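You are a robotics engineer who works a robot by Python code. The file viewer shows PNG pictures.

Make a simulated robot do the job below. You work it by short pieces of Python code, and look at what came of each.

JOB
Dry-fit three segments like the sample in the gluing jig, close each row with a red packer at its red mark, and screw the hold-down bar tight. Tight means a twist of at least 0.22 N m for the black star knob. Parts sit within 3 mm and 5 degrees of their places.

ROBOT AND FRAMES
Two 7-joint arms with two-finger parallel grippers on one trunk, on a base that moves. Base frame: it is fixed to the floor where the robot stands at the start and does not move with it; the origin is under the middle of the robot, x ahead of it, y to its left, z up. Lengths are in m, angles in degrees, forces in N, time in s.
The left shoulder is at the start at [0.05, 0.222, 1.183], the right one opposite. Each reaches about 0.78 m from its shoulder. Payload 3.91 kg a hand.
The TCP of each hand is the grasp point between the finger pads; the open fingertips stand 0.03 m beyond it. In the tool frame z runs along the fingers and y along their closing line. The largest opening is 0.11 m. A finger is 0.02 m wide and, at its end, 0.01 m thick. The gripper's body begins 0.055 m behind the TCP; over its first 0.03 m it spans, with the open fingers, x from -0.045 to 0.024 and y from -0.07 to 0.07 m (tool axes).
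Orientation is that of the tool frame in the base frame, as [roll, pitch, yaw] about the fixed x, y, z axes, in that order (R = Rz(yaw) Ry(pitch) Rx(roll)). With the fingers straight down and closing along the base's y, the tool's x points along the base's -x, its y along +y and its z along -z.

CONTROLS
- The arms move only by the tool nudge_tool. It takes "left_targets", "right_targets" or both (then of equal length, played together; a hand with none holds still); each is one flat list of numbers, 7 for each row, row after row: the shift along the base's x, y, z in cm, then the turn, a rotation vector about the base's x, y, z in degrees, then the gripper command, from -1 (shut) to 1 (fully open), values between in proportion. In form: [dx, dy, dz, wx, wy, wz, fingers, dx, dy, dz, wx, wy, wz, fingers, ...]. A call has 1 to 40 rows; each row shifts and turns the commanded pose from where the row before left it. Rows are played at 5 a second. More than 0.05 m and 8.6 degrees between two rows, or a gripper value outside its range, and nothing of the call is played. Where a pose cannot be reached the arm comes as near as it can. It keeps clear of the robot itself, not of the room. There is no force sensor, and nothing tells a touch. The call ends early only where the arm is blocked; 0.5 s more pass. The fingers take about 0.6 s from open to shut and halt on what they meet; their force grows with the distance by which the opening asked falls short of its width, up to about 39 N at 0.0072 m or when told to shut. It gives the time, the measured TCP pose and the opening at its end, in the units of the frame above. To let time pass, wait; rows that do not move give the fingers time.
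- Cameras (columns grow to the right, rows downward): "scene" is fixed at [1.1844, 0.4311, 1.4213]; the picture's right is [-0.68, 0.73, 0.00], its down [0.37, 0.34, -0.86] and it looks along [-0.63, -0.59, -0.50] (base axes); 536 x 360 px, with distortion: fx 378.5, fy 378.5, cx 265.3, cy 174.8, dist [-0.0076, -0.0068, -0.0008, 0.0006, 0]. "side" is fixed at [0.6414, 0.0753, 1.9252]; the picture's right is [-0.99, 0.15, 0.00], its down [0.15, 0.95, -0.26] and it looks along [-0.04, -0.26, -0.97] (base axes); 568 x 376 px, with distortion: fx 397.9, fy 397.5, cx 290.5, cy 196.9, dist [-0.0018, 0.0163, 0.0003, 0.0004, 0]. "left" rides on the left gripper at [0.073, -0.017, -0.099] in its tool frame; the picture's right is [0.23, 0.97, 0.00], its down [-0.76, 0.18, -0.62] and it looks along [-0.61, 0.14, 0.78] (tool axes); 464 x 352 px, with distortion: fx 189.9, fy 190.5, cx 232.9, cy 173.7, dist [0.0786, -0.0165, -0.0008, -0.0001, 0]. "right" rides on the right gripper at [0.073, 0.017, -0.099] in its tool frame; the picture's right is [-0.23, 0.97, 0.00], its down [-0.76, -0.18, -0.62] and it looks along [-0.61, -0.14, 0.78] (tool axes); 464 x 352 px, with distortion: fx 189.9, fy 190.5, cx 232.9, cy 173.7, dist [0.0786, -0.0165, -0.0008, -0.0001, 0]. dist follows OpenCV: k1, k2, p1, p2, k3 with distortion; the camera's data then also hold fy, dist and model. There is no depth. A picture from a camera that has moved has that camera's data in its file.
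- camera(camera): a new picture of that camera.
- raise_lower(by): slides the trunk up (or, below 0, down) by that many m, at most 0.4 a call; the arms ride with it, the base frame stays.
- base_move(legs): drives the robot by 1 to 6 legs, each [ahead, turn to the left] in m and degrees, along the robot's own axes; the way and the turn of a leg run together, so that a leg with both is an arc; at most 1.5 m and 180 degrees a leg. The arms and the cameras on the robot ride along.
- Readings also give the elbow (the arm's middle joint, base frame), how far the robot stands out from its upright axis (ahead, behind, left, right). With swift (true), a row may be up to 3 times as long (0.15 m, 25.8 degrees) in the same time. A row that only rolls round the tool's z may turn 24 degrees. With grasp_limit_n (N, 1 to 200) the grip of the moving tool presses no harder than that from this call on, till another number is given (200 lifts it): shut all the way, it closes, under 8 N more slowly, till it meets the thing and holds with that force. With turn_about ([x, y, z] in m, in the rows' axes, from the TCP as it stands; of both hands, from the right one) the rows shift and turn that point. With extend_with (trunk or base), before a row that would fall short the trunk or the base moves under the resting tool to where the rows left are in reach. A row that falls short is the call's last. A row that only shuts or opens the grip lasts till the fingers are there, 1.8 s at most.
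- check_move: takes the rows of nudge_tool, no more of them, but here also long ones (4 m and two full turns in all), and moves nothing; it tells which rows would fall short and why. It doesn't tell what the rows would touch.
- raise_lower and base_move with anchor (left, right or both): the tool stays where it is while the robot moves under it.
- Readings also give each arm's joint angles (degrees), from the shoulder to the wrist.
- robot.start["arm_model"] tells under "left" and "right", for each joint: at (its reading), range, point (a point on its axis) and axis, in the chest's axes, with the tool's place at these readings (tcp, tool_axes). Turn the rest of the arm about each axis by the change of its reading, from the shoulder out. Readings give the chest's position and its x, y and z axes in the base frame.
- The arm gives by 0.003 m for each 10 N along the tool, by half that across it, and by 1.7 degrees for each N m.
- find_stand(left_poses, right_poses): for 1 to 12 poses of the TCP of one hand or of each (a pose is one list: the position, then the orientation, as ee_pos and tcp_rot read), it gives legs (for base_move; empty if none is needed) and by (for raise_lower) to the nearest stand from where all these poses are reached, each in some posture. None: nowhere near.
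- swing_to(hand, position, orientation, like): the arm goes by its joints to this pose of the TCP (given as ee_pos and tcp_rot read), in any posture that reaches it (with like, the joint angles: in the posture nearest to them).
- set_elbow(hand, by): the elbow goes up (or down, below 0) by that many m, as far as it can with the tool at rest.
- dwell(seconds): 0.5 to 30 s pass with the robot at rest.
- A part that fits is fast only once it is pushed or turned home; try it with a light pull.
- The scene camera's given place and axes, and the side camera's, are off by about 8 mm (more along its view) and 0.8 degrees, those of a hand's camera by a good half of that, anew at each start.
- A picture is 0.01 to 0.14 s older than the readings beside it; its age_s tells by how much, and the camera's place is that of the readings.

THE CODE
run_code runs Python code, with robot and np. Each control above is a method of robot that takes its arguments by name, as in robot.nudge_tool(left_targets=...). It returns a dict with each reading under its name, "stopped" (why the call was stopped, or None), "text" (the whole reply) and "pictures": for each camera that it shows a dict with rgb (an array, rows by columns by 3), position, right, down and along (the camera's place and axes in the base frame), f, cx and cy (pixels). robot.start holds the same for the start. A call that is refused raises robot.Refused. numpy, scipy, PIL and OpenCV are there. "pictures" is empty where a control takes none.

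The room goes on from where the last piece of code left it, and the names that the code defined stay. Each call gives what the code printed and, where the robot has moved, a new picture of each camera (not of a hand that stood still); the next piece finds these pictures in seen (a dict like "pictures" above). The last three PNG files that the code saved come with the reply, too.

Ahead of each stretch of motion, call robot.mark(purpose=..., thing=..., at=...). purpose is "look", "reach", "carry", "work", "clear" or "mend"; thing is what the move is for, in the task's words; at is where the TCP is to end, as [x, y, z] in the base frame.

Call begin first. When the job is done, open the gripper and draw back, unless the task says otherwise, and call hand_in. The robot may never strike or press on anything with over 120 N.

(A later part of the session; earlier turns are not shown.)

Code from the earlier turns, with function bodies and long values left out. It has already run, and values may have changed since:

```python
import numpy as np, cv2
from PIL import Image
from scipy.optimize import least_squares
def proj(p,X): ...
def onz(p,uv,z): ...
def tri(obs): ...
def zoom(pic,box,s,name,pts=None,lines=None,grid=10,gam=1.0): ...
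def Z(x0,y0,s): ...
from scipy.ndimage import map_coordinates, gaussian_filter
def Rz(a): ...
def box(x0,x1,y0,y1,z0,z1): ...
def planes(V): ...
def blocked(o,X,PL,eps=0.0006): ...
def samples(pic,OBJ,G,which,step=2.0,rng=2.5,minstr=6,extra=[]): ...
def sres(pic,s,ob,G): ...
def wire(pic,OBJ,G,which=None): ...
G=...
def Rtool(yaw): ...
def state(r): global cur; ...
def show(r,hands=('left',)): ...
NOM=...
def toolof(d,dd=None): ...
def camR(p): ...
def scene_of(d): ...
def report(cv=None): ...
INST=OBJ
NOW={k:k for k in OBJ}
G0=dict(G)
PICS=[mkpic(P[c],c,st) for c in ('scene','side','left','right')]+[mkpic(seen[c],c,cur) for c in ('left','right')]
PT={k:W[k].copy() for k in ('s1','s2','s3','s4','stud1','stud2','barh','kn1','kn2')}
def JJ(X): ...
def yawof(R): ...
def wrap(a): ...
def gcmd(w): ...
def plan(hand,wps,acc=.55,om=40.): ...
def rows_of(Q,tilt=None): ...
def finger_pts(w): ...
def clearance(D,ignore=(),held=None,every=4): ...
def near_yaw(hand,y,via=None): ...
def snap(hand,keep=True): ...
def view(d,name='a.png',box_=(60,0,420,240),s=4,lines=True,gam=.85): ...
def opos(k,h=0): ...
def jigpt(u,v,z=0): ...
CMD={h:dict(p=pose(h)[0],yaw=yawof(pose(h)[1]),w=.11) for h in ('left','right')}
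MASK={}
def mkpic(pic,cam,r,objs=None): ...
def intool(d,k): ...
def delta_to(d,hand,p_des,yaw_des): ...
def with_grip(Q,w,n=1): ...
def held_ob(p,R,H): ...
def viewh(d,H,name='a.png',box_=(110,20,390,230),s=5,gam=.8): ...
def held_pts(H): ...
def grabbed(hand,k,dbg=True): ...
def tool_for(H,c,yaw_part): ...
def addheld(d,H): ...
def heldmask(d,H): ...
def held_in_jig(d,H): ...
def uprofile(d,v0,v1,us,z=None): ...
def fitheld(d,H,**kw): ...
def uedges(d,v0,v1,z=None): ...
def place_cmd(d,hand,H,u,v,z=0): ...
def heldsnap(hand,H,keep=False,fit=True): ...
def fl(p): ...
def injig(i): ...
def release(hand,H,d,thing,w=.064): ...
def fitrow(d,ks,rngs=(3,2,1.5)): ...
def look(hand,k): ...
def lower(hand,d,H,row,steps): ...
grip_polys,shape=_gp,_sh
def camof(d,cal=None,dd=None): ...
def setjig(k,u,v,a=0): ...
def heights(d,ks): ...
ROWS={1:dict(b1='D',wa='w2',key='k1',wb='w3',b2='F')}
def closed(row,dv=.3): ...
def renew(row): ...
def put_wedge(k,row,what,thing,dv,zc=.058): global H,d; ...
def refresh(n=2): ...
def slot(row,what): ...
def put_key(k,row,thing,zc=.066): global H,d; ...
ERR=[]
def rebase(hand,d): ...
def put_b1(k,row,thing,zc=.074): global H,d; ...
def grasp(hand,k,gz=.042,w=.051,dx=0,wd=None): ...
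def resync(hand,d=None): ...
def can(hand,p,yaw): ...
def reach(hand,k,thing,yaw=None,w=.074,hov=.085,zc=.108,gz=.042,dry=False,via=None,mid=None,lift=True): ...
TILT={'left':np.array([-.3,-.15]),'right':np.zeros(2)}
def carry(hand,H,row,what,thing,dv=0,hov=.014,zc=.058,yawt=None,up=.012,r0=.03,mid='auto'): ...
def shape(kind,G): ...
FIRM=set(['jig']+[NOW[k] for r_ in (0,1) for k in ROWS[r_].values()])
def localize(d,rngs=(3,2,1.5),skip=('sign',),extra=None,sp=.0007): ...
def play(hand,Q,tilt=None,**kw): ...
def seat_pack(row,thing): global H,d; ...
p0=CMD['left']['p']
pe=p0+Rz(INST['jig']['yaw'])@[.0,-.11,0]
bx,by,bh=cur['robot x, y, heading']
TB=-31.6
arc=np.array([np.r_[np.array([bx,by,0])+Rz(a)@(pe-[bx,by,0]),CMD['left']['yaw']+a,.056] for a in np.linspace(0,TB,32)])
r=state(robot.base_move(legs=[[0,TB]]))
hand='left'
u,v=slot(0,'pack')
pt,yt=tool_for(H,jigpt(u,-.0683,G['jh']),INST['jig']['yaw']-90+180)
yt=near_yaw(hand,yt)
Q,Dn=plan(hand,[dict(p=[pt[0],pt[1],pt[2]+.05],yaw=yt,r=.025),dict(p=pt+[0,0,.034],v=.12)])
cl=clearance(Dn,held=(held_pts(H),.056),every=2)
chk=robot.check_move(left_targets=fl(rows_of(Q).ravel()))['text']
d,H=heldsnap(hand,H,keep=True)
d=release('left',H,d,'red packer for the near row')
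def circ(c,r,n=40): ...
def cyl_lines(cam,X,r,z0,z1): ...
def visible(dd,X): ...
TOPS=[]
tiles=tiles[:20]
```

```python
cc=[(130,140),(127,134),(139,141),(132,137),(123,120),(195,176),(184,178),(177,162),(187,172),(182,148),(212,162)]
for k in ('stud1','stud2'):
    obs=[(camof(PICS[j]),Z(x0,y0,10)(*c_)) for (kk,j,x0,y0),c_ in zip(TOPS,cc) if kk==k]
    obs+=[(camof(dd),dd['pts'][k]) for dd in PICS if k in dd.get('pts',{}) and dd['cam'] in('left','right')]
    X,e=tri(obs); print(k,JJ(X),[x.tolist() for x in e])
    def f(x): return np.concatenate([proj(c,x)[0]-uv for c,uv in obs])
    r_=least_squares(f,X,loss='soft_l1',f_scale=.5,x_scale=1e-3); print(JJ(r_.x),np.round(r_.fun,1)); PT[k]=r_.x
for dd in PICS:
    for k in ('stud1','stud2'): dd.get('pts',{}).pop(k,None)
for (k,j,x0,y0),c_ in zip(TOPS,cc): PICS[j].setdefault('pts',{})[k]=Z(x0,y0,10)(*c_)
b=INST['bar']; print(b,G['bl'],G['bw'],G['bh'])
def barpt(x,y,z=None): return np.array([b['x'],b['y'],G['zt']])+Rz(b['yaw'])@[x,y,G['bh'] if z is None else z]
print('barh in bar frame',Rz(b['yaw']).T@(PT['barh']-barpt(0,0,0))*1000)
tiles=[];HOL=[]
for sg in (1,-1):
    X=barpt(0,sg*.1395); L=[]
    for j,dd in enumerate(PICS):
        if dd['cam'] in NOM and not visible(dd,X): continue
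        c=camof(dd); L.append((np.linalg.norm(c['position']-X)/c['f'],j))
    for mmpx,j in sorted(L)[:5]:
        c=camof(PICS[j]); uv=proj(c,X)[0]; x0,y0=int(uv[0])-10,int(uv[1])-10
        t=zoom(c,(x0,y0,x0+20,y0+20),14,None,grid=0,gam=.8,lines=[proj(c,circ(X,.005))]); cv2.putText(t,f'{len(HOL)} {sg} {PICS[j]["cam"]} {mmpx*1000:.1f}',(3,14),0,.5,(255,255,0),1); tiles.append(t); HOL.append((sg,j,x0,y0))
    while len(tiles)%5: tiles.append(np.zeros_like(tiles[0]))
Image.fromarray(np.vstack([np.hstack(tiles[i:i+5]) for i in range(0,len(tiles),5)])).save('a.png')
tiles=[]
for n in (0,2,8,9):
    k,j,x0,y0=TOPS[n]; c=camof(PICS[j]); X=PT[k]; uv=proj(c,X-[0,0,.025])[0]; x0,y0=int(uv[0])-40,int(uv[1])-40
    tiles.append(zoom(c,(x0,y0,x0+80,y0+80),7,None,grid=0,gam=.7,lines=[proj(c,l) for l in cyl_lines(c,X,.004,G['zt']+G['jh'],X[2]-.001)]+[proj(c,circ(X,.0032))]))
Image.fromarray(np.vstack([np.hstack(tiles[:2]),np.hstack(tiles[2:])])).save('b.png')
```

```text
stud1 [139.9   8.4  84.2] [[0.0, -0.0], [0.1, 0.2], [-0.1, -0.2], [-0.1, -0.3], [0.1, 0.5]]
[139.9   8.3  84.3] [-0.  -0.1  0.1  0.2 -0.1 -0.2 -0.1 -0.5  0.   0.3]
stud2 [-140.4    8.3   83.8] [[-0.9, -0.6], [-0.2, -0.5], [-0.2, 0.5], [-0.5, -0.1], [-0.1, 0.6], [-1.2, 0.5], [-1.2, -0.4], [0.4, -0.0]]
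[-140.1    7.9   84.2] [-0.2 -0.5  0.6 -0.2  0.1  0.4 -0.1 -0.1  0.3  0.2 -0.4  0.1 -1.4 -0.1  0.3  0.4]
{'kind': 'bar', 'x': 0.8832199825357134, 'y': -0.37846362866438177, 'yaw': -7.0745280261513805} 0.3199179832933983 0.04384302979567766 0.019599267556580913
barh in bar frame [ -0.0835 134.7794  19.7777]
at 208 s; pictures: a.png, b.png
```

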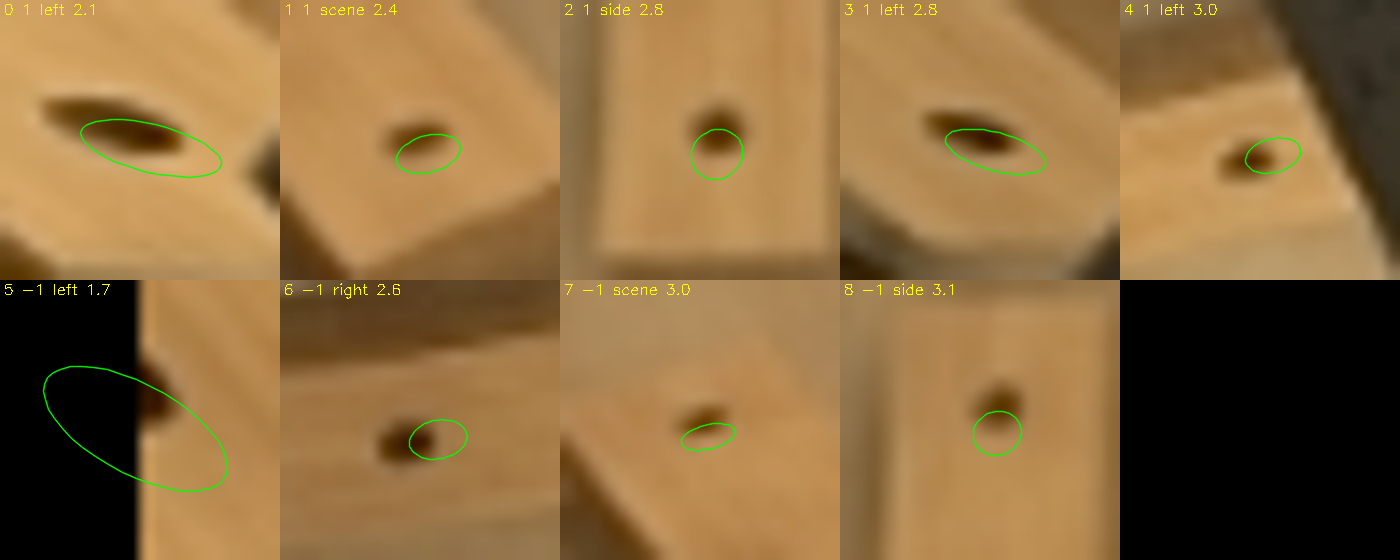

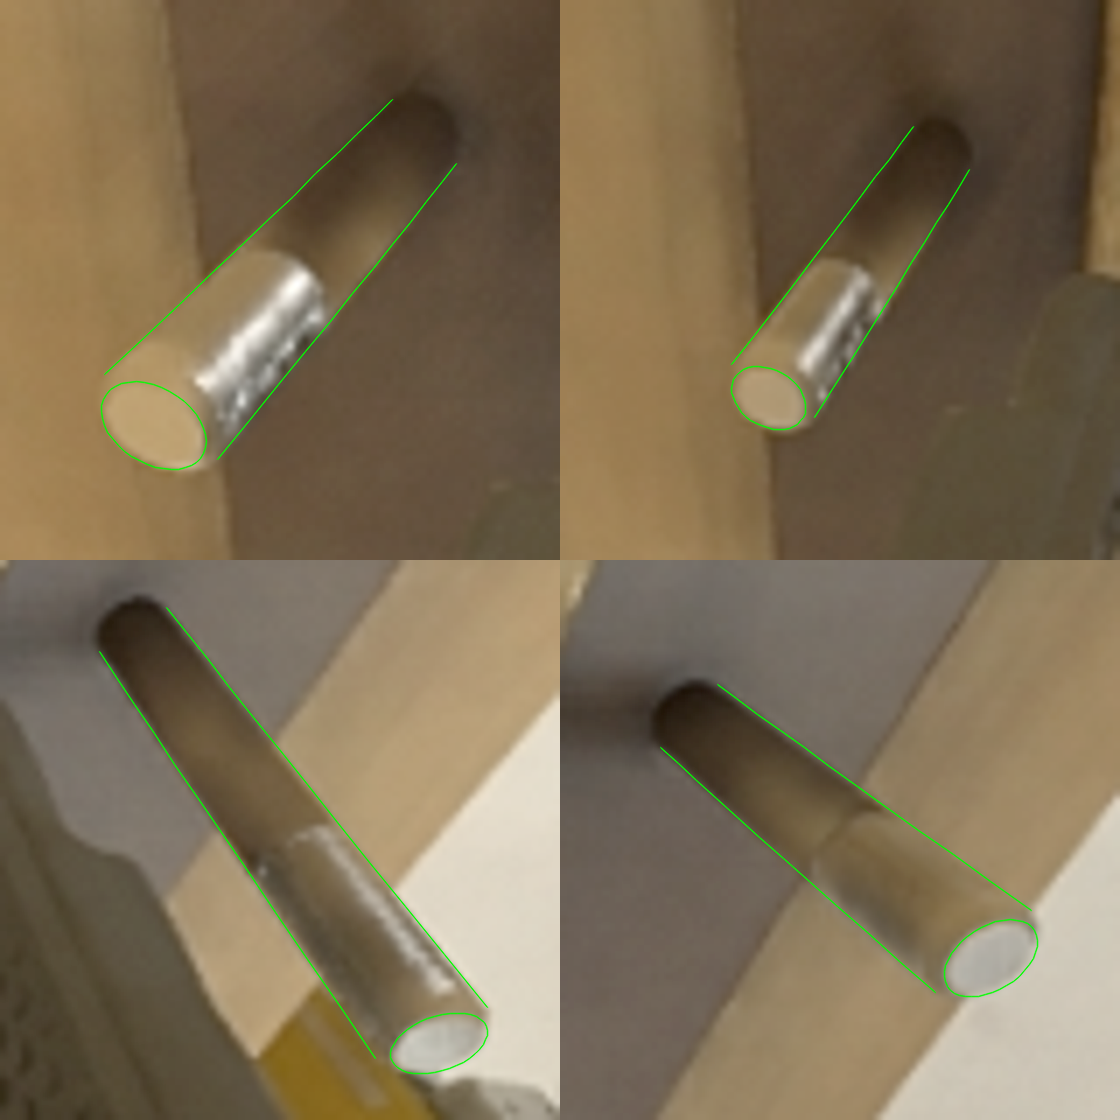

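```python
hc={0:(113,127),1:(138,140),2:(158,132),3:(133,133),4:(128,162),6:(127,164),7:(143,140),8:(158,127)}
PT['barh2']=barpt(0,-.1452)
for n,c_ in hc.items():
    sg,j,x0,y0=HOL[n]; PICS[j].setdefault('pts',{})['barh' if sg>0 else 'barh2']=Z(x0,y0,14)(*c_)
c0=barpt(0,-.005); b.update(x=float(c0[0]),y=float(c0[1])); G['bl']=G0['bl']=.330
refresh(3); rebase('left',d)
print(b,G['bl'],G['bw'],G['bh'])
for k in ('barh','barh2'): print(k,Rz(b['yaw']).T@(PT[k]-barpt(0,0,0))*1000)
print(np.linalg.norm(PT['barh']-PT['barh2']),JJ(PT['stud1']),JJ(PT['stud2']),np.linalg.norm(PT['stud1']-PT['stud2']))
c=camof(PICS[HOL[6][1]]); zoom(c,(260,155,450,220),7,'a.png',lines=wire(c,scene_of(PICS[HOL[6][1]]),G,['bar'])+[proj(c,circ(PT[k],.005)) for k in ('barh','barh2')])
c=camof(PICS[1]); zoom(c,(160,90,205,220),9,'b.png',lines=wire(c,scene_of(PICS[1]),G,['bar'])+[proj(c,circ(PT[k],.005)) for k in ('barh','barh2')])
```

```text
rms 0.25 34796
rms 0.25 34802
rms 0.251 34781
{'zt': 857.8, 'w': 55.77, 'L': 51.69, 'K': 25.75, 'pt': 15.71, 'ph': 44.93, 'jh': 18.19, 'jl': 153.41, 'jfh': 17.66, 'jp': 79.92, 'bh': 19.61} [-3.39 -3.76  4.83] [-0.02 -0.44  0.25]
1 {'b1': ([-0.5, 50.4], 0.0), 'wa': ([0.3, 22.9], 0.1), 'key': ([0.3, 8.4], 0.0), 'wb': ([-0.5, -6.0], 0.0), 'b2': ([0.5, -34.2], 0.1), 'pack': ([0.1, -68.4], 0.1)}
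0 {'b1': ([-80.4, 50.3], 0.0), 'wa': ([-80.1, 22.9], 0.0), 'key': ([-79.3, 8.4], -0.1), 'wb': ([-81.3, -6.3], 0.4), 'b2': ([-80.2, -34.1], -0.1), 'pack': ([-80.3, -68.1], -0.3)}
2 {'b1': ([80.3, 50.4], -0.1), 'wa': ([80.5, 22.9], -0.1), 'key': ([80.5, 8.4], -0.1), 'wb': ([80.3, -6.0], -0.1), 'b2': ([79.6, -33.4], -0.2), 'pack': ([79.3, -68.0], -0.2)}
{'kind': 'bar', 'x': 0.8826156297237769, 'y': -0.3832432848622769, 'yaw': -7.07688814891417} 0.3295552447815245 0.04383067658782248 0.019610633720513745
barh [ -0.1486 140.0031  19.8547]
barh2 [  -0.7802 -140.0002   20.5068]
0.2800047247381961 [139.9   8.3  84.3] [-139.8    7.8   84.4] 0.2797291557219513
at 208 s; pictures: a.png, b.png
```

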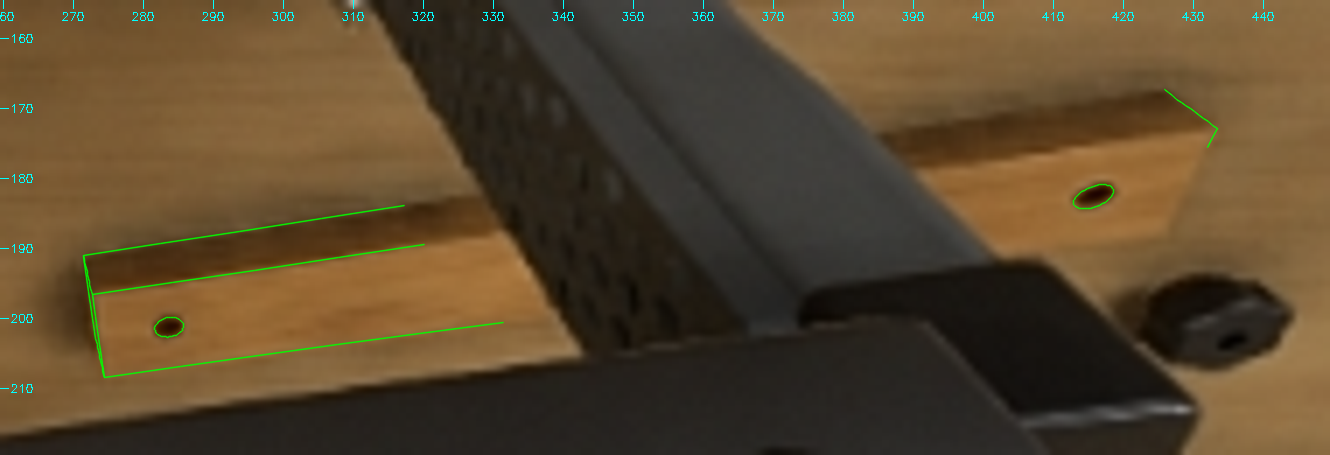

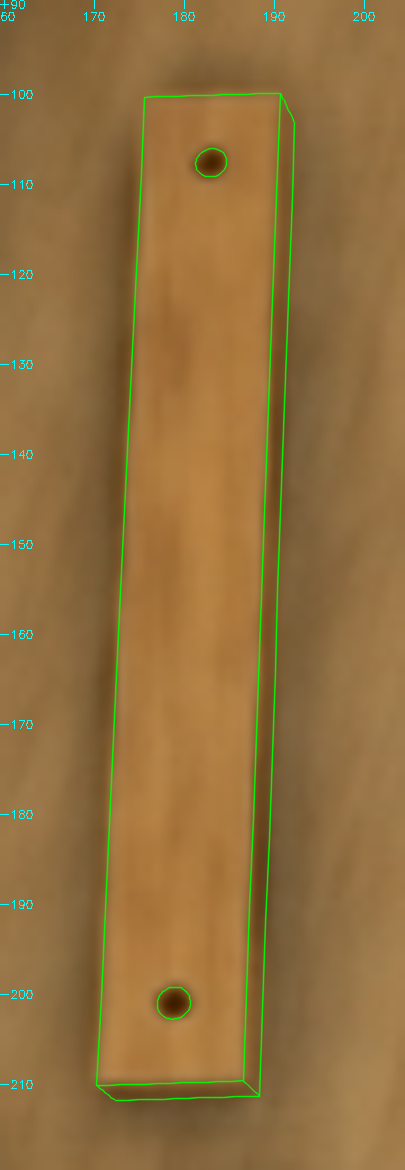

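```python
INST['bar']['yaw0']=INST['bar']['yaw']
TILT['left']+=[.15,.05]
hand='left'; c=CMD[hand]; p0=c['p']; y=near_yaw(hand,INST['bar']['yaw']-90); h=opos('bar',.135)
Q,Dn=plan(hand,[dict(p=p0+[0,0,.024],v=.12),dict(p=[p0[0],p0[1],G['zt']+.145],r=.03),dict(p=h+[0,0,.01],yaw=y,w=.066,r=.02),dict(p=h,v=.1)])
cl=clearance(Dn[Dn[:,2]>p0[2]+.024]); print(cl); assert min(cl.values())>5
chk=robot.check_move(left_targets=fl(rows_of(Q).ravel()))['text']; assert 'every row is in reach' in chk,chk
robot.mark(purpose='reach',thing='hold-down bar',at=fl(opos('bar',.0365))); play(hand,Q)
d=snap(hand); print(localize(d),d['d'][:3]*1000); rebase(hand,d); DB=d
c=camof(d); zoom(c,(20,0,460,240),3,'a.png',lines=wire(c,scene_of(d),G)); zoom(c,(215,165,285,215),14,'b.png',lines=[proj(c,circ(barpt(0,.14),.005))]+wire(c,scene_of(d),G,['bar']),grid=5)
```

```text
{'p1': 11.6, 'p3': 11.6, 'F': 28.6, 'E': 28.6}
t=211.0 left rows=15 p=[ 0.8822 -0.3819  0.9937] rpy=[179.9, 0.1, -96.7] w=0.0649 err mm=[-0.4  1.3  0.9] deg=[0.11 0.09 0.38] q=[92.2, 16.2, -96.8, 43.5, -84.1, 87.4, -31.4]
(0.29, 292) [-0.0057  0.3786 -0.0214]
at 211 s; pictures: scene, left, side, a.png, b.png
```

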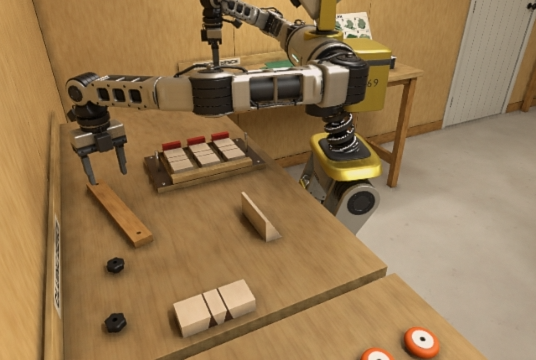

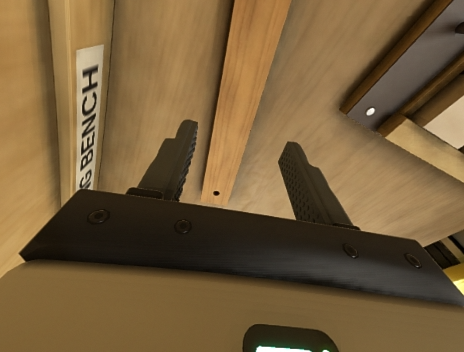

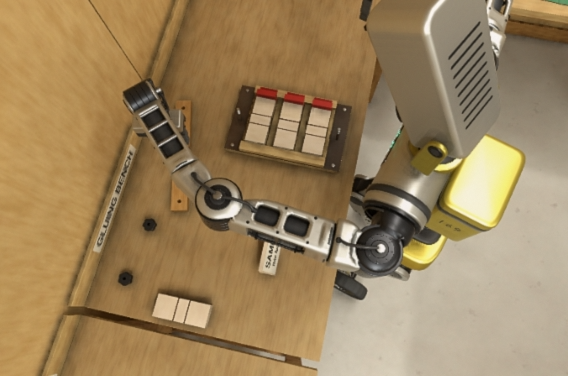

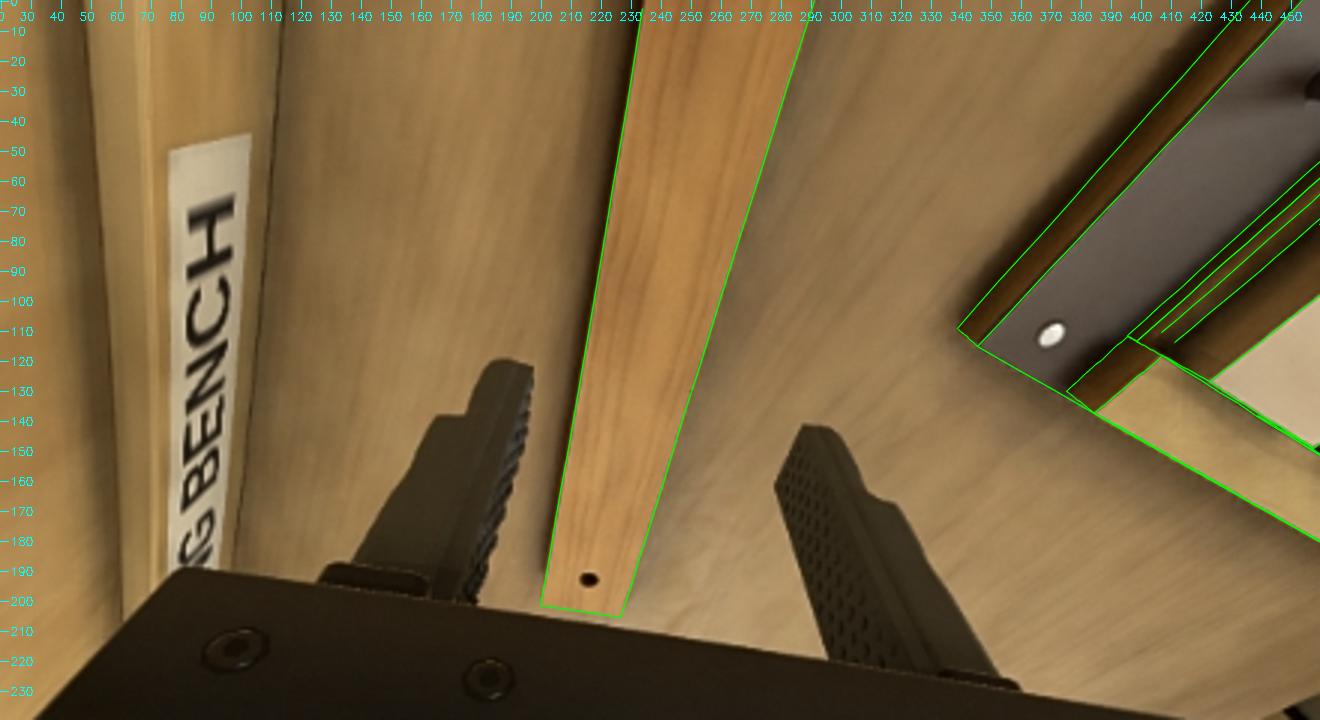

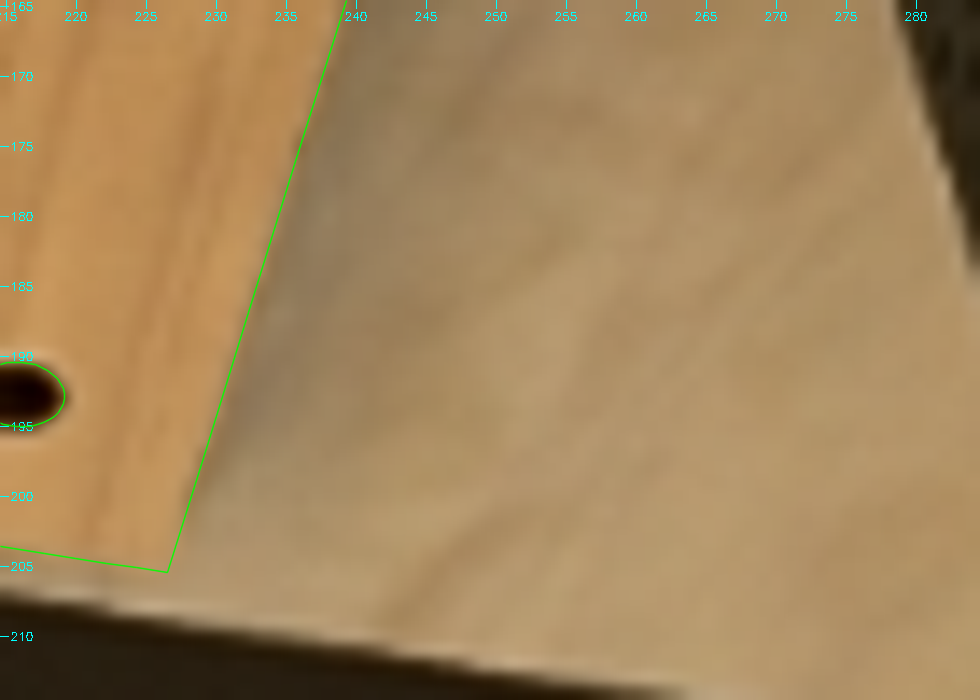

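```python
c=CMD[hand]; y=c['yaw']+wrap(INST['bar']['yaw']-90-c['yaw']); pc=opos('bar',.037)
Q,Dn=plan(hand,[dict(p=pc+[0,0,.03],yaw=y,r=.01,v=.15),dict(p=pc,v=.06)]); print(clearance(Dn))
chk=robot.check_move(left_targets=fl(rows_of(Q).ravel()))['text']; assert 'every row is in reach' in chk,chk
play(hand,np.vstack([Q,Q[-1]]))
d0=snap(hand); print(localize(d0),d0['d'][:3]*1000); p,R=toolof(d0); print('bar in tool before closing',R.T@(opos('bar')-p)*1000, wrap(INST['bar']['yaw']-90-yawof(R))); rebase(hand,d0)
t=R.T@(opos('bar')-p)
assert abs(t[1])<.003 and .0335<t[2]<.041
c=CMD[hand]; play(hand,with_grip(np.r_[c['p'],c['yaw'],c['w']][None],.034))
NOW.pop('bar'); d=snap(hand,keep=False)
H=dict(kind='bar',name='bar',x=float(t[0]),y=0.,z=float(t[2]),yaw=90.,pitch=0.)
H=fitheld(d,H,keys=('y','z','yaw','pitch'),prior=dict(pitch=.3)); addheld(d,H); print(localize(d),d['d'][:3]*1000)
p,R=toolof(d); print('bar in tool after closing',R.T@(barpt(0,0,0)-p)*1000); viewh(d,H,box_=(20,0,460,240),s=3)
```

```text
{'table': 7.0, 'bar': 11.1, 'jig': 64.0, 'A': 93.8}
t=212.8 left rows=7 p=[ 0.8843 -0.3826  0.8955] rpy=[180.0, 0.1, -96.7] w=0.0649 err mm=[1.7 0.6 0.7] deg=[ 0.1  -0.01  0.38] q=[82.4, 12.9, -98.3, 36.8, -86.5, 78.1, -34.4]
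(0.14, 103) [-0.7542 -0.05   -0.0051]
bar in tool before closing [-0.2954  0.415  37.4027] -0.2062773323701208
t=213.3 left rows=1 p=[ 0.8843 -0.3826  0.8955] rpy=[179.9, 0.1, -96.7] w=0.0432 err mm=[1.2 1.  0.3] deg=[0.11 0.09 0.17] q=[82.4, 12.9, -98.3, 36.8, -86.4, 78.1, -34.4]
held {'y': 0.2, 'z': 37.04, 'yaw': 89.78, 'pitch': -0.04} n 21 rms 0.09
(0.18, 60) [-0.2279 -0.3329  0.6972]
bar in tool after closing [-0.5296  1.0398 38.0552]
at 213 s; pictures: scene, left, side, a.png
```

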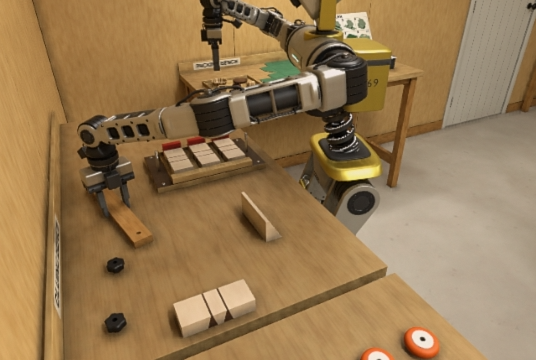

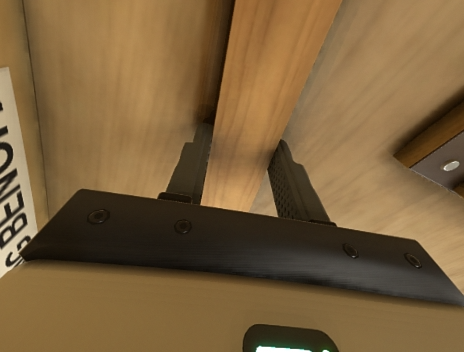

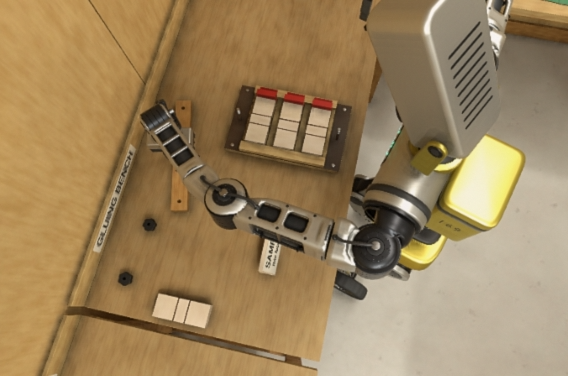

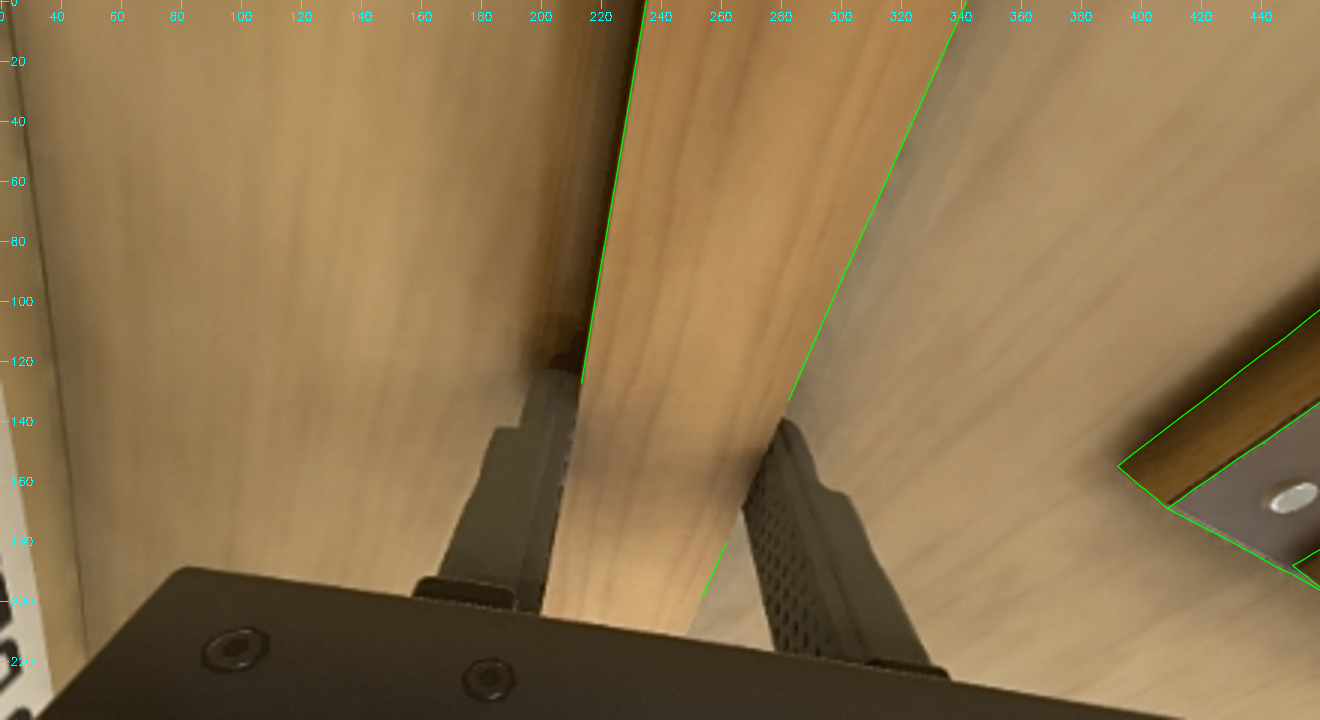

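```python
H['x']=-.0004; H['z']=.0372; rebase(hand,d0); DG=d
SC=(PT['stud1']+PT['stud2'])/2; SY=INST['jig']['yaw']+.04; print(JJ(SC),np.degrees(np.arctan2(*(PT['stud1']-PT['stud2'])[[1,0]])),SY)
ZS=SC[2]
pt,yt=tool_for(H,[SC[0],SC[1],ZS+.006],SY+90); yt=near_yaw(hand,yt); p0=CMD[hand]['p']; z=ZS+.024+H['z']; print(pt,yt)
Q,Dn=plan(hand,[dict(p=p0+[0,0,.02],v=.08),dict(p=[p0[0],p0[1],z],r=.03,v=.15),dict(p=[pt[0],pt[1],z],yaw=yt,r=.015,v=.16),dict(p=pt,v=.06)],om=32)
hp=np.array([[x,y_,H['z']] for x in np.linspace(-.165,.165,67) for y_ in (-.022,-.011,0,.011,.022)])
cl=clearance(Dn[Dn[:,2]>p0[2]+.02],held=(hp,.044)); print(cl); assert min(cl.values())>4
allp=np.vstack([hp@Rtool(q[3]).T+q[:3] for q in Dn[::5]]); uu=(allp-jigpt(0,0))@Rz(INST['jig']['yaw']); print('u range',uu[:,0].min(),uu[:,0].max())
chk=robot.check_move(left_targets=fl(rows_of(Q).ravel()))['text']; assert 'every row is in reach' in chk,chk
robot.mark(purpose='carry',thing='hold-down bar',at=fl(pt-[0,0,.044])); play(hand,Q)
def barsnap(H):
    d=snap('left',keep=False); H=fitheld(d,H,keys=('y','z','yaw','pitch'),prior=dict(pitch=.3,z=.0003))
    o=held_ob(*toolof(d),H); X=np.array([[x,y_,z_] for x in (-.024,.024) for y_ in (-.08,.08) for z_ in (0,.02)])@o['R'].T+[o['x'],o['y'],G['zt']+o['dz']]
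    m=np.zeros((352,464),np.uint8); cv2.fillConvexPoly(m,cv2.convexHull(np.round(proj(camof(d),X)).astype(np.int32)),1); d['mask']=MASK['left']|(m>0)
    print('loc',localize(d),np.round(d['d'][:3]*1000,1),np.round(np.degrees(d['d'][3:]),2)); holes(d,H); return d,H
def holes(d,H):
    o=held_ob(*toolof(d),H); c0=np.array([o['x'],o['y'],G['zt']+o['dz']]); E=[c0+o['R']@[0,s_*.14,0] for s_ in (-1,1)]
    E.sort(key=lambda X:-JJ(X)[0])
    for X,k in zip(E,('stud1','stud2')): print('  hole - ',k,np.round(JJ(X)-JJ(PT[k]),1))
    return E
FIRM|={NOW[k] for r_ in ROWS for k in ROWS[r_].values()}
d,H=barsnap(H); rebase(hand,d); viewh(d,H,box_=(20,0,460,240),s=3)
```

```text
[ 0.   8.1 84.4] -21.31273108761884 -21.368830015641564
[ 0.5747 -0.4085  0.9854] 338.85399787963877
{'stud2': 4.9, 'stud1': 5.1, 'table': 21.2, 'p1': 36.8}
u range -0.1646381847101085 0.3411341129694767
t=217.5 left rows=18 p=[ 0.5759 -0.4058  0.9829] rpy=[179.7, 0.0, -21.1] w=0.0432 err mm=[ 1.2  2.7 -2.5] deg=[-0.28  0.11  0.05] q=[97.6, 8.2, -100.6, 96.4, -83.6, 79.5, 104.3]
held {'y': 0.21, 'z': 37.0, 'yaw': 89.87, 'pitch': -0.18} n 21 rms 0.12
loc (0.29, 312) [-0.6 -0.3 -0.1] [-0.04  0.13 -0.14]
  hole -  stud1 [0.  1.4 3.8]
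  hole -  stud2 [-0.3  1.7  3.3]
at 217 s; pictures: scene, left, side, a.png
```

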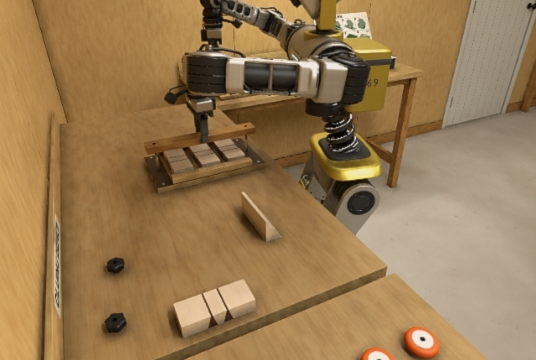

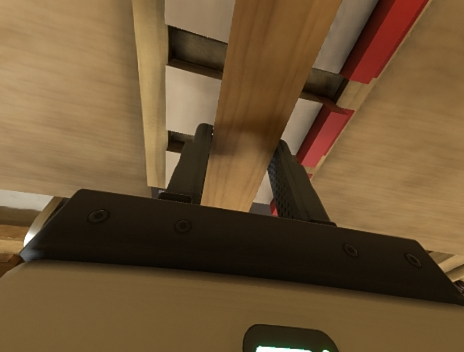

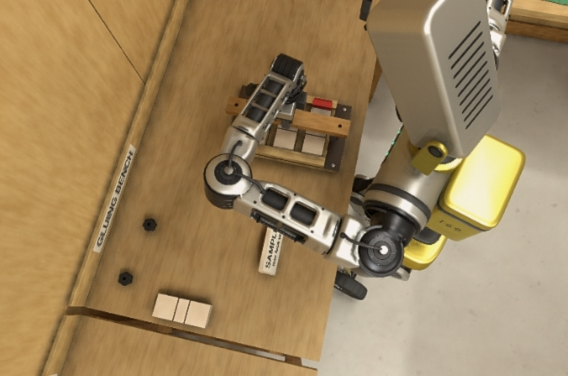

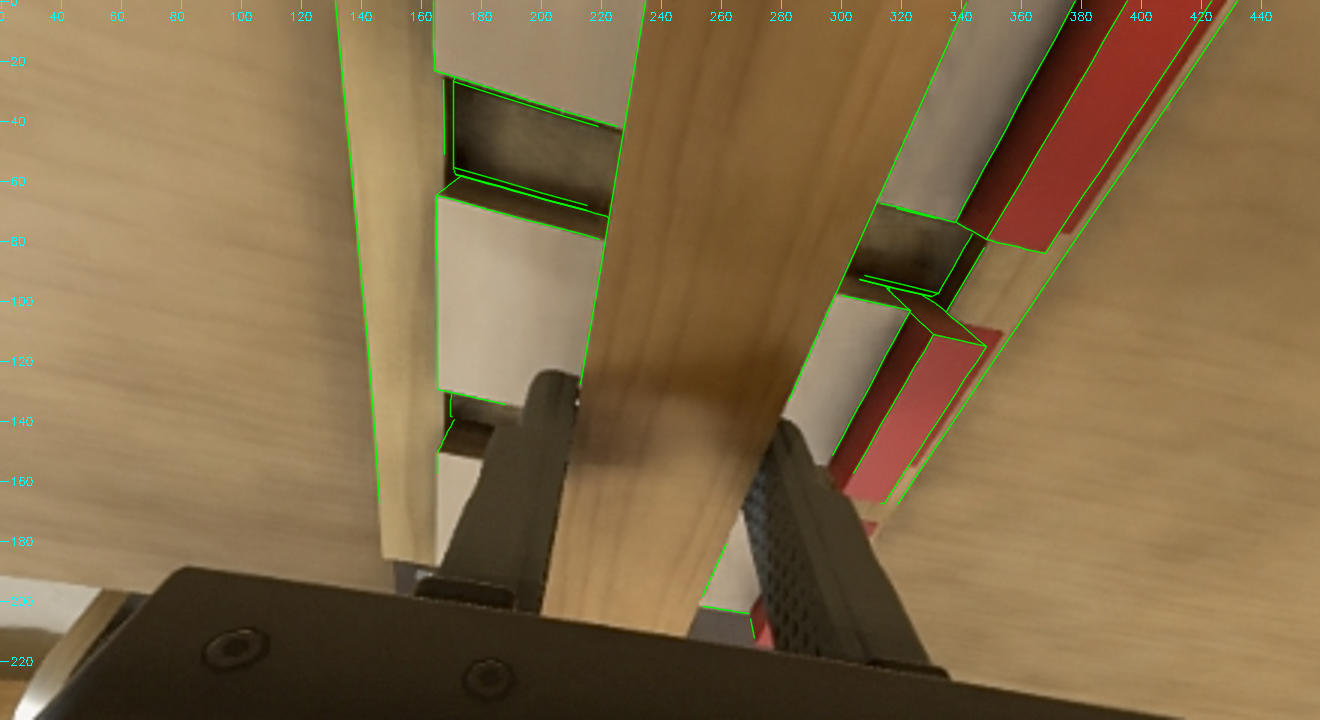

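```python
def fixed(cam,pic=None): return mkpic(pic or robot.camera(camera=cam)['pictures'][cam],cam,cur)
def blob(c,uv,r=4):
    x0,y0=int(round(uv[0])),int(round(uv[1])); g=c['rgb'][y0-r:y0+r+1,x0-r:x0+r+1].astype(float).sum(2); Y,X=np.mgrid[y0-r:y0+r+1,x0-r:x0+r+1]
    q=np.array(uv,float)
    for i in range(6):
        w=np.exp(-((X-q[0])**2+(Y-q[1])**2)/(2*1.6**2)); bg=np.percentile(g[w>.15],75); v=np.clip(bg-g,0,None)*w; q=np.array([(v*X).sum(),(v*Y).sum()])/v.sum()
    return q
def barcheck(d,H):
    o=held_ob(*toolof(d),H); E=[X+o['R']@[0,0,G['bh']] for X in holes(d,H)]; cs=[camof(fixed(c)) for c in ('side','scene')]; tiles=[]
    for X,k in zip(E,('stud1','stud2')):
        obs=[]
        for c in cs:
            uv=proj(c,X)[0]; q=blob(c,uv); obs.append((c,q)); print(k,'seen-pred px',np.round(q-uv,2),'-> mm',np.round(JJ(onz(c,q,X[2])[0])-JJ(X),1))
            x0,y0=int(uv[0])-14,int(uv[1])-14; tiles.append(zoom(c,(x0,y0,x0+28,y0+28),16,None,grid=0,lines=[proj(c,circ(X,.0052))],pts=[q]))
        print('   tri - stud',np.round(JJ(tri(obs)[0])-JJ(PT[k]),1))
    Image.fromarray(np.vstack([np.hstack(tiles[:2]),np.hstack(tiles[2:])])).save('a.png')
barcheck(d,H)
for dd in PICS[:2]:
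    c=camof(dd); print(dd['cam'],{k:np.round(proj(c,PT[k])[0]-uv,2).tolist() for k,uv in dd['pts'].items()})
for e in ERR[-8:]: print(e[1],np.round(e[2],3),np.round(e[3],1))
```

```text
hole -  stud1 [0.  1.4 3.8]
  hole -  stud2 [-0.3  1.7  3.3]
stud1 seen-pred px [-0.39 -0.29] -> mm [ 1.2 -0.6  0. ]
stud1 seen-pred px [-0.42  0.27] -> mm [1.4 1.3 0. ]
   tri - stud [ 1.3  0.5 22.5]
stud2 seen-pred px [-0.43  0.28] -> mm [1. 1. 0.]
stud2 seen-pred px [-0.32 -0.54] -> mm [-0.8 -4.4  0. ]
   tri - stud [ 1.1  4.  25.7]
scene {'s1': [-0.1, 0.01], 's2': [-0.15, -0.04], 's3': [-0.14, -0.05], 's4': [0.02, 0.28], 'barh': [-0.04, -0.08], 'kn1': [-0.29, 0.16], 'kn2': [0.02, 0.08], 'barh2': [-0.14, 0.02]}
side {'s1': [0.17, -0.12], 's2': [-0.19, -0.12], 's3': [-0.0, 0.05], 's4': [0.09, 0.05], 'barh': [-0.01, -0.01], 'kn1': [0.02, -0.0], 'kn2': [-0.02, -0.0], 'barh2': [0.16, -0.02]}
206.8 [ 0.472 -0.45   0.938] [-0.5  0.7  0.9 -0.3]
207.5 [ 0.471 -0.449  0.937] [-0.6  1.   0.4 -0.4]
207.5 [ 0.472 -0.45   0.938] [-0.6  0.8  0.5 -0.3]
207.5 [ 0.472 -0.45   0.938] [-0.6  0.8  0.5 -0.3]
211.0 [ 0.882 -0.383  0.993] [-0.9  1.   0.6 -0.2]
212.8 [ 0.883 -0.384  0.895] [-0.5  0.6  1.   0. ]
213.3 [ 0.883 -0.384  0.895] [-0.5  0.6  1.   0. ]
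217.5 [ 0.575 -0.407  0.983] [ 0.2  2.3 -1.6 -0.1]
at 217 s; pictures: a.png
```

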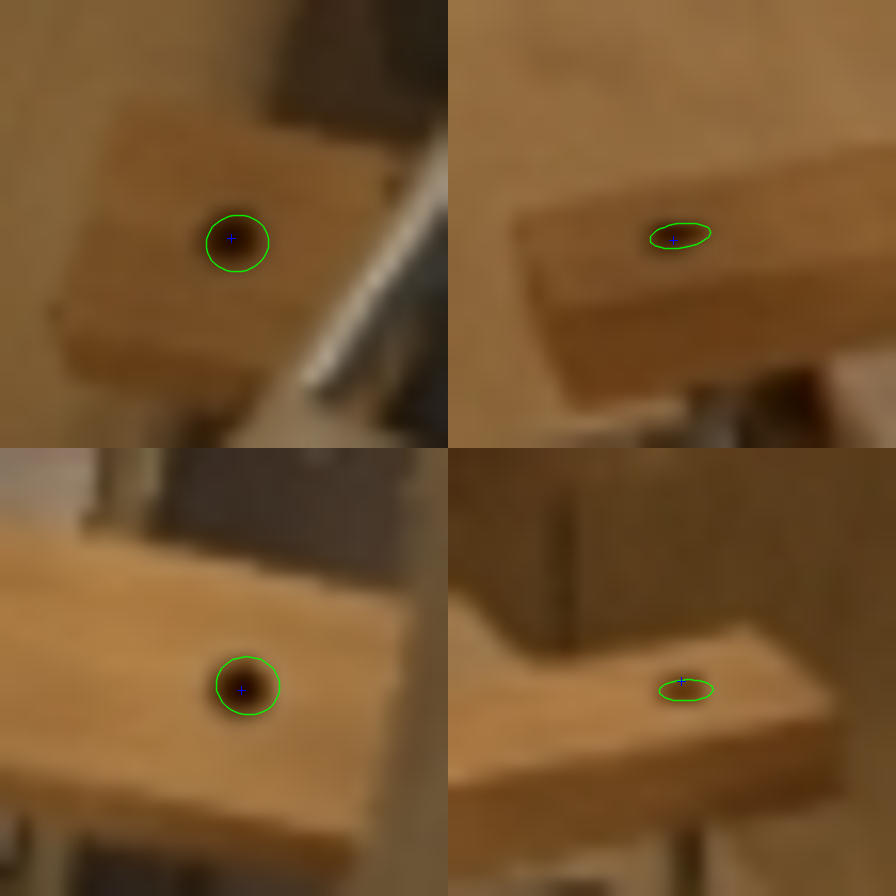

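```python
def barfit_fixed(d,H,cams=('side','scene')):
    p,R=toolof(d); cs=[camof(fixed(c)) for c in cams]; keys=('x','y','z','yaw','pitch'); sc=np.array([.003,.003,.002,1,.5]); x=np.zeros(5)
    mk=lambda x:dict(H,**{q:H[q]+v for q,v in zip(keys,x*sc)})
    ex=[V@R.T+p for V in (box(-.05,.095,-.08,.08,-.25,-.05),box(-.014,.014,-.04,.04,-.06,.034))]
    for rng in (1.5,1.2):
        S_=dict({i:INST[i] for i in NOW.values()},held=held_ob(p,R,mk(x))); SS=[(c,s_) for c in cs for s_ in samples(c,S_,G,['held'],rng=rng,step=1.2,extra=ex)]
        r=least_squares(lambda x:np.r_[np.concatenate([sres(c,s_,held_ob(p,R,mk(x)),G) for c,s_ in SS])/.3,x],x,loss='cauchy',f_scale=.7); x=r.x
    print(cams,'dx,dy,dz mm',np.round(x[:3]*sc[:3]*1000,2),'dyaw,dpitch',np.round(x[3:]*sc[3:],2),'n',len(r.fun)); holes(d,mk(x)); return cs,S_
barfit_fixed(d,H,('side',)); barfit_fixed(d,H,('scene',)); cs,S_=barfit_fixed(d,H)
zoom(cs[0],(215,85,365,150),9,'a.png',lines=wire(cs[0],S_,G,['held'])); zoom(cs[1],(135,110,275,170),10,'b.png',lines=wire(cs[1],S_,G,['held']))
def rect(dd,p,R,xs,ys):
    c=camof(dd); Xg,Yg=np.meshgrid(xs,ys); X=np.c_[Xg.ravel(),Yg.ravel(),np.zeros(Xg.size)]@R.T+p; uv=proj(c,X)
    g=np.log(c['rgb'].astype(float).sum(2)+1); im=map_coordinates(g,[uv[:,1],uv[:,0]],order=3).reshape(Xg.shape); return gaussian_filter(im,3)-gaussian_filter(im,14)
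xs=np.arange(.018,.06,.0002); ys=np.arange(-.018,.018,.0002)
def top(dd): p,R=toolof(dd); return p+R@[H['x'],H['y'],H['z']-G['bh']],R
A_=rect(DG,*top(DG),xs,ys)
Rb=Rtool(INST['bar']['yaw']-90)
for nm,dd,pr_ in (('now',d,top(d)),('hover',DB,(barpt(0,0),Rb))):
    best=[]
    for sx in np.arange(-.003,.0031,.00025):
        best.append((max(np.corrcoef(A_[10:-10,10:-10].ravel(),rect(dd,*pr_,xs+sx,ys+sy)[10:-10,10:-10].ravel())[0,1] for sy in np.arange(-.0006,.00061,.0001)),sx))
    print(nm,[(round(b_*1000,2),round(a_,3)) for a_,b_ in sorted(best)[::-1][:4]])
```

```text
('side',) dx,dy,dz mm [ 1.06 -0.68 -0.62] dyaw,dpitch [-0.32 -0.07] n 55
  hole -  stud1 [1.1 1.3 4.6]
  hole -  stud2 [0.8 3.2 3.8]
('scene',) dx,dy,dz mm [ 0.64  0.26 -0.07] dyaw,dpitch [-0.08 -0.04] n 71
  hole -  stud1 [0.7 1.  4. ]
  hole -  stud2 [0.4 1.7 3.3]
('side', 'scene') dx,dy,dz mm [ 1.14 -0.65 -0.49] dyaw,dpitch [-0.36  0.07] n 121
  hole -  stud1 [1.2 1.2 4.2]
  hole -  stud2 [0.9 3.3 4. ]
now [(np.float64(0.5), np.float64(0.717)), (np.float64(0.25), np.float64(0.716)), (np.float64(0.75), np.float64(0.715)), (np.float64(1.0), np.float64(0.712))]
hover [(np.float64(0.0), np.float64(0.93)), (np.float64(-0.25), np.float64(0.929)), (np.float64(0.25), np.float64(0.927)), (np.float64(-0.5), np.float64(0.926))]
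at 217 s; pictures: a.png, b.png
```

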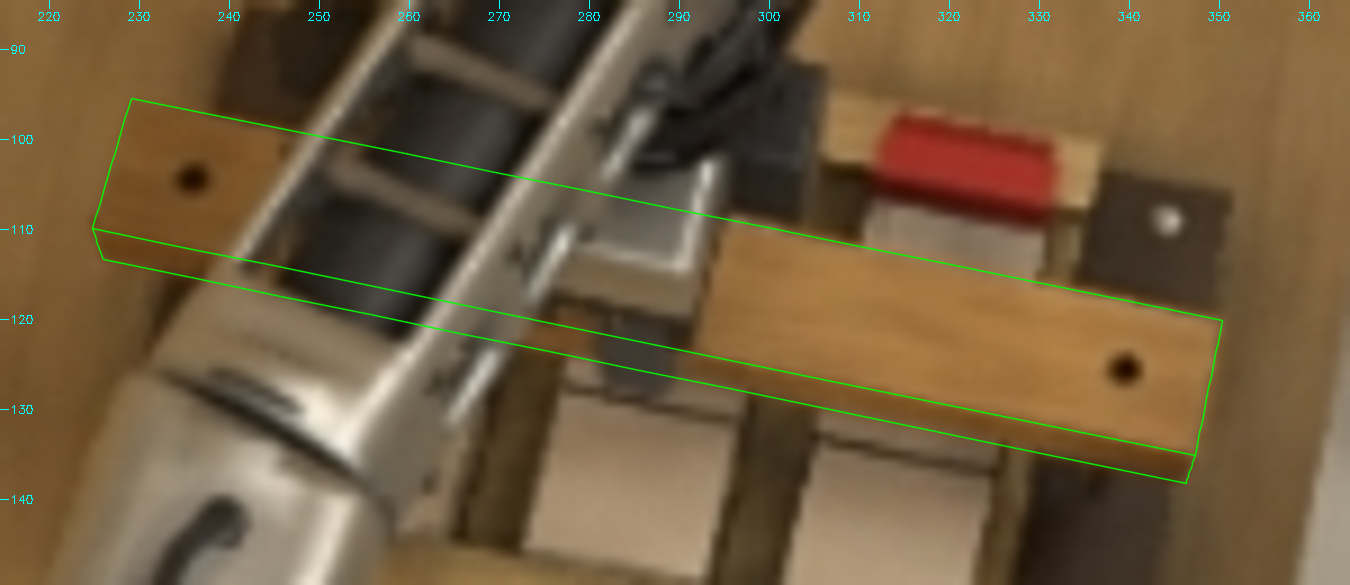

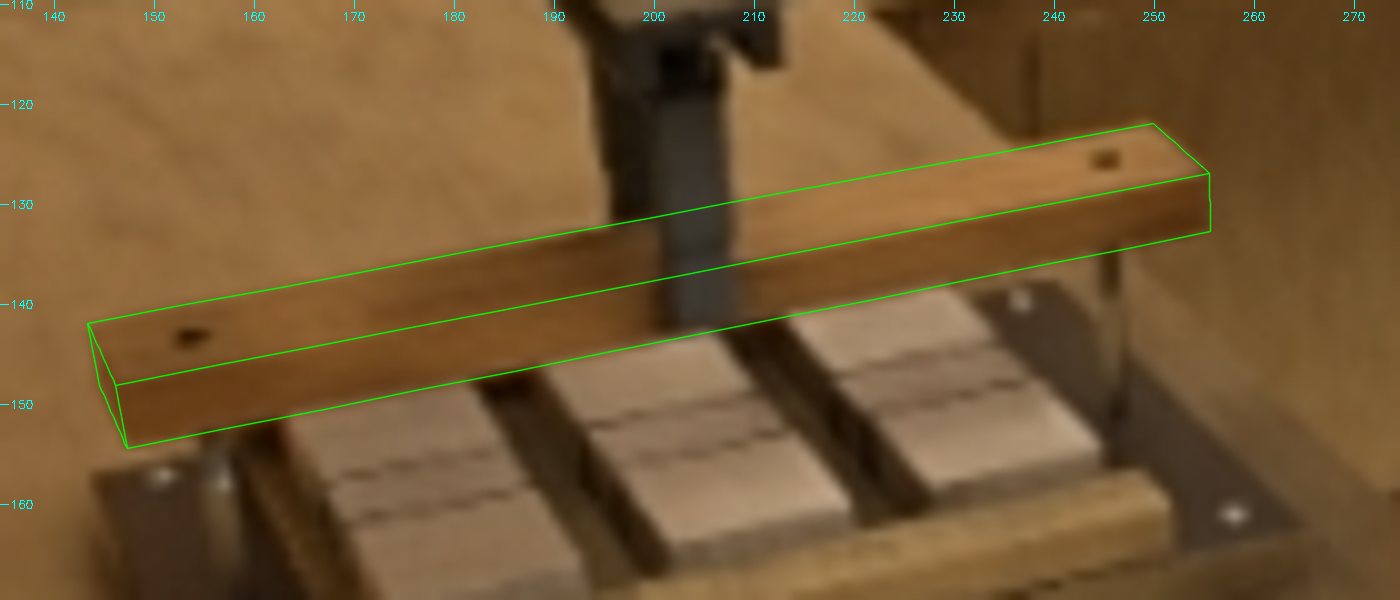

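```python
def vline(dd,v0,z,us,half=.003):
    c=camof(dd); o=INST['jig']; vs=np.arange(-half,half,.00005); out=[]
    for u in us:
        pr=0
        for du in np.linspace(-.002,.002,5):
            X=np.c_[np.full(len(vs),u+du),v0+vs,np.full(len(vs),z)]@Rz(o['yaw']).T+[o['x'],o['y'],G['zt']]; uv=proj(c,X)
            pr=pr+np.stack([map_coordinates(c['flt'][k],[uv[:,1],uv[:,0]],order=3,mode='nearest') for k in range(3)],-1)/5
        if uv[:,1].min()<3 or MASK['left'][int(uv[:,1].max()),int(uv[:,0].mean())] or blocked(c['position'],X[[10,60,110]],[planes(V) for V in grip_polys(c)]).any(): continue
        g=np.linalg.norm(pr[12:]-pr[:-12],axis=1); j=g.argmax(); w=np.clip(g-.6*g[j],0,None)*(np.abs(np.arange(len(g))-j)<25)
        if g[j]>5: out.append((u,v0+(w*vs[6:-6]).sum()/w.sum()))
    out=np.array(out)*1000
    if len(out)<4: return None
    r=least_squares(lambda x:x[0]+x[1]*out[:,0]-out[:,1],[out[:,1].mean(),0],loss='cauchy',f_scale=.1)
    return np.round([r.x[0],np.degrees(r.x[1]),len(out),out[:,0].min(),out[:,0].max(),np.median(np.abs(r.fun))],2)
def barlines(d,H):
    o=held_ob(*toolof(d),H); zb=o['dz']+G['bh']; vb=JJ([o['x'],o['y'],0])[1]/1000; us=np.arange(-.12,.1,.004)
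    for nm,v0,z in (('bar+',vb+.022,zb),('bar-',vb-.022,zb),('fence out',G['jf'],G['jh']+G['jfh']),('blocks end',.0765,G['jh']+.028),('packer top in',-.0603,G['jh']+.045),('packer top out',-.0762,G['jh']+.045),('red fence out',-G['jf'],G['jh']+G['jfh'])):
        print(nm,vline(d,v0,z,us))
barlines(d,H)
```

```text
bar+ [31.72 -0.1  15.   12.   68.    0.05]
bar- [-12.19  -0.08  26.   -56.    76.     0.04]
fence out [100.57  -0.08  37.   -92.    52.     0.06]
blocks end [ 75.59  -1.78  30.   -60.    56.     0.82]
packer top in [-60.53   0.34  28.   -20.    88.     0.07]
packer top out [-78.6   -0.04  27.   -28.    92.     0.01]
red fence out [-98.28   0.03  37.   -48.    96.     0.03]
at 217 s; pictures: none, as the robot has not moved
```

```python
H['x']+=.0005
def bar_move(du,dv,dz,dyaw,v=.02,first=None):
    c=CMD['left']; dp=Rz(INST['jig']['yaw'])@[du/1000,dv/1000,dz/1000]; wp=[]
    if first is not None: wp.append(dict(p=c['p']+[dp[0],dp[1],first/1000],yaw=c['yaw']+dyaw,v=.015,r=.0005))
    Q,Dn=plan('left',wp+[dict(p=c['p']+dp,yaw=c['yaw']+dyaw,v=v)]); return play('left',Q)
bar_move(-.35,-1.65,-2.2,.12,v=.008)
d,H=barsnap(H); rebase(hand,d); print(np.round(ERR[-1][3],1)); barlines(d,H); barcheck(d,H)
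```

```text
t=218.6 left rows=4 p=[ 0.5742 -0.41    0.9814] rpy=[179.8, 0.0, -21.1] w=0.0432 err mm=[-0.2 -1.7  0.9] deg=[-0.19  0.07  0.03] q=[97.3, 7.6, -100.7, 95.6, -83.7, 79.4, 104.1]
held {'y': 0.19, 'z': 36.94, 'yaw': 89.82, 'pitch': -0.12} n 21 rms 0.15
loc (0.27, 322) [-0.7  0.6 -0. ] [-0.08  0.07 -0.04]
  hole -  stud1 [ 0.6 -1.7  2. ]
  hole -  stud2 [ 0.3 -1.5  1.7]
[-0.1  0.7 -1.2 -0.1]
bar+ [28.54 -0.03 15.   12.   68.    0.04]
bar- [-15.38   0.    26.   -56.    76.     0.06]
fence out [ 100.61   -0.06   39.   -100.     52.      0.04]
blocks end [ 75.01  -1.2   32.   -68.    56.     0.98]
packer top in [-60.48   0.3   28.   -20.    88.     0.09]
packer top out [-78.73  -0.04  27.   -24.    92.     0.01]
red fence out [-98.3    0.02  37.   -48.    96.     0.04]
  hole -  stud1 [ 0.6 -1.7  2. ]
  hole -  stud2 [ 0.3 -1.5  1.7]
stud1 seen-pred px [-0.14  0.02] -> mm [0.3 0.2 0. ]
stud1 seen-pred px [-0.23  0.15] -> mm [0.7 0.8 0. ]
   tri - stud [ 1.1 -1.7 21.2]
stud2 seen-pred px [-0.2  -0.01] -> mm [0.5 0.1 0. ]
stud2 seen-pred px [-0.36 -0.8 ] -> mm [-1.5 -6.4  0. ]
   tri - stud [ 1.4  0.1 24.6]
at 219 s; pictures: scene, left, side, a.png
```

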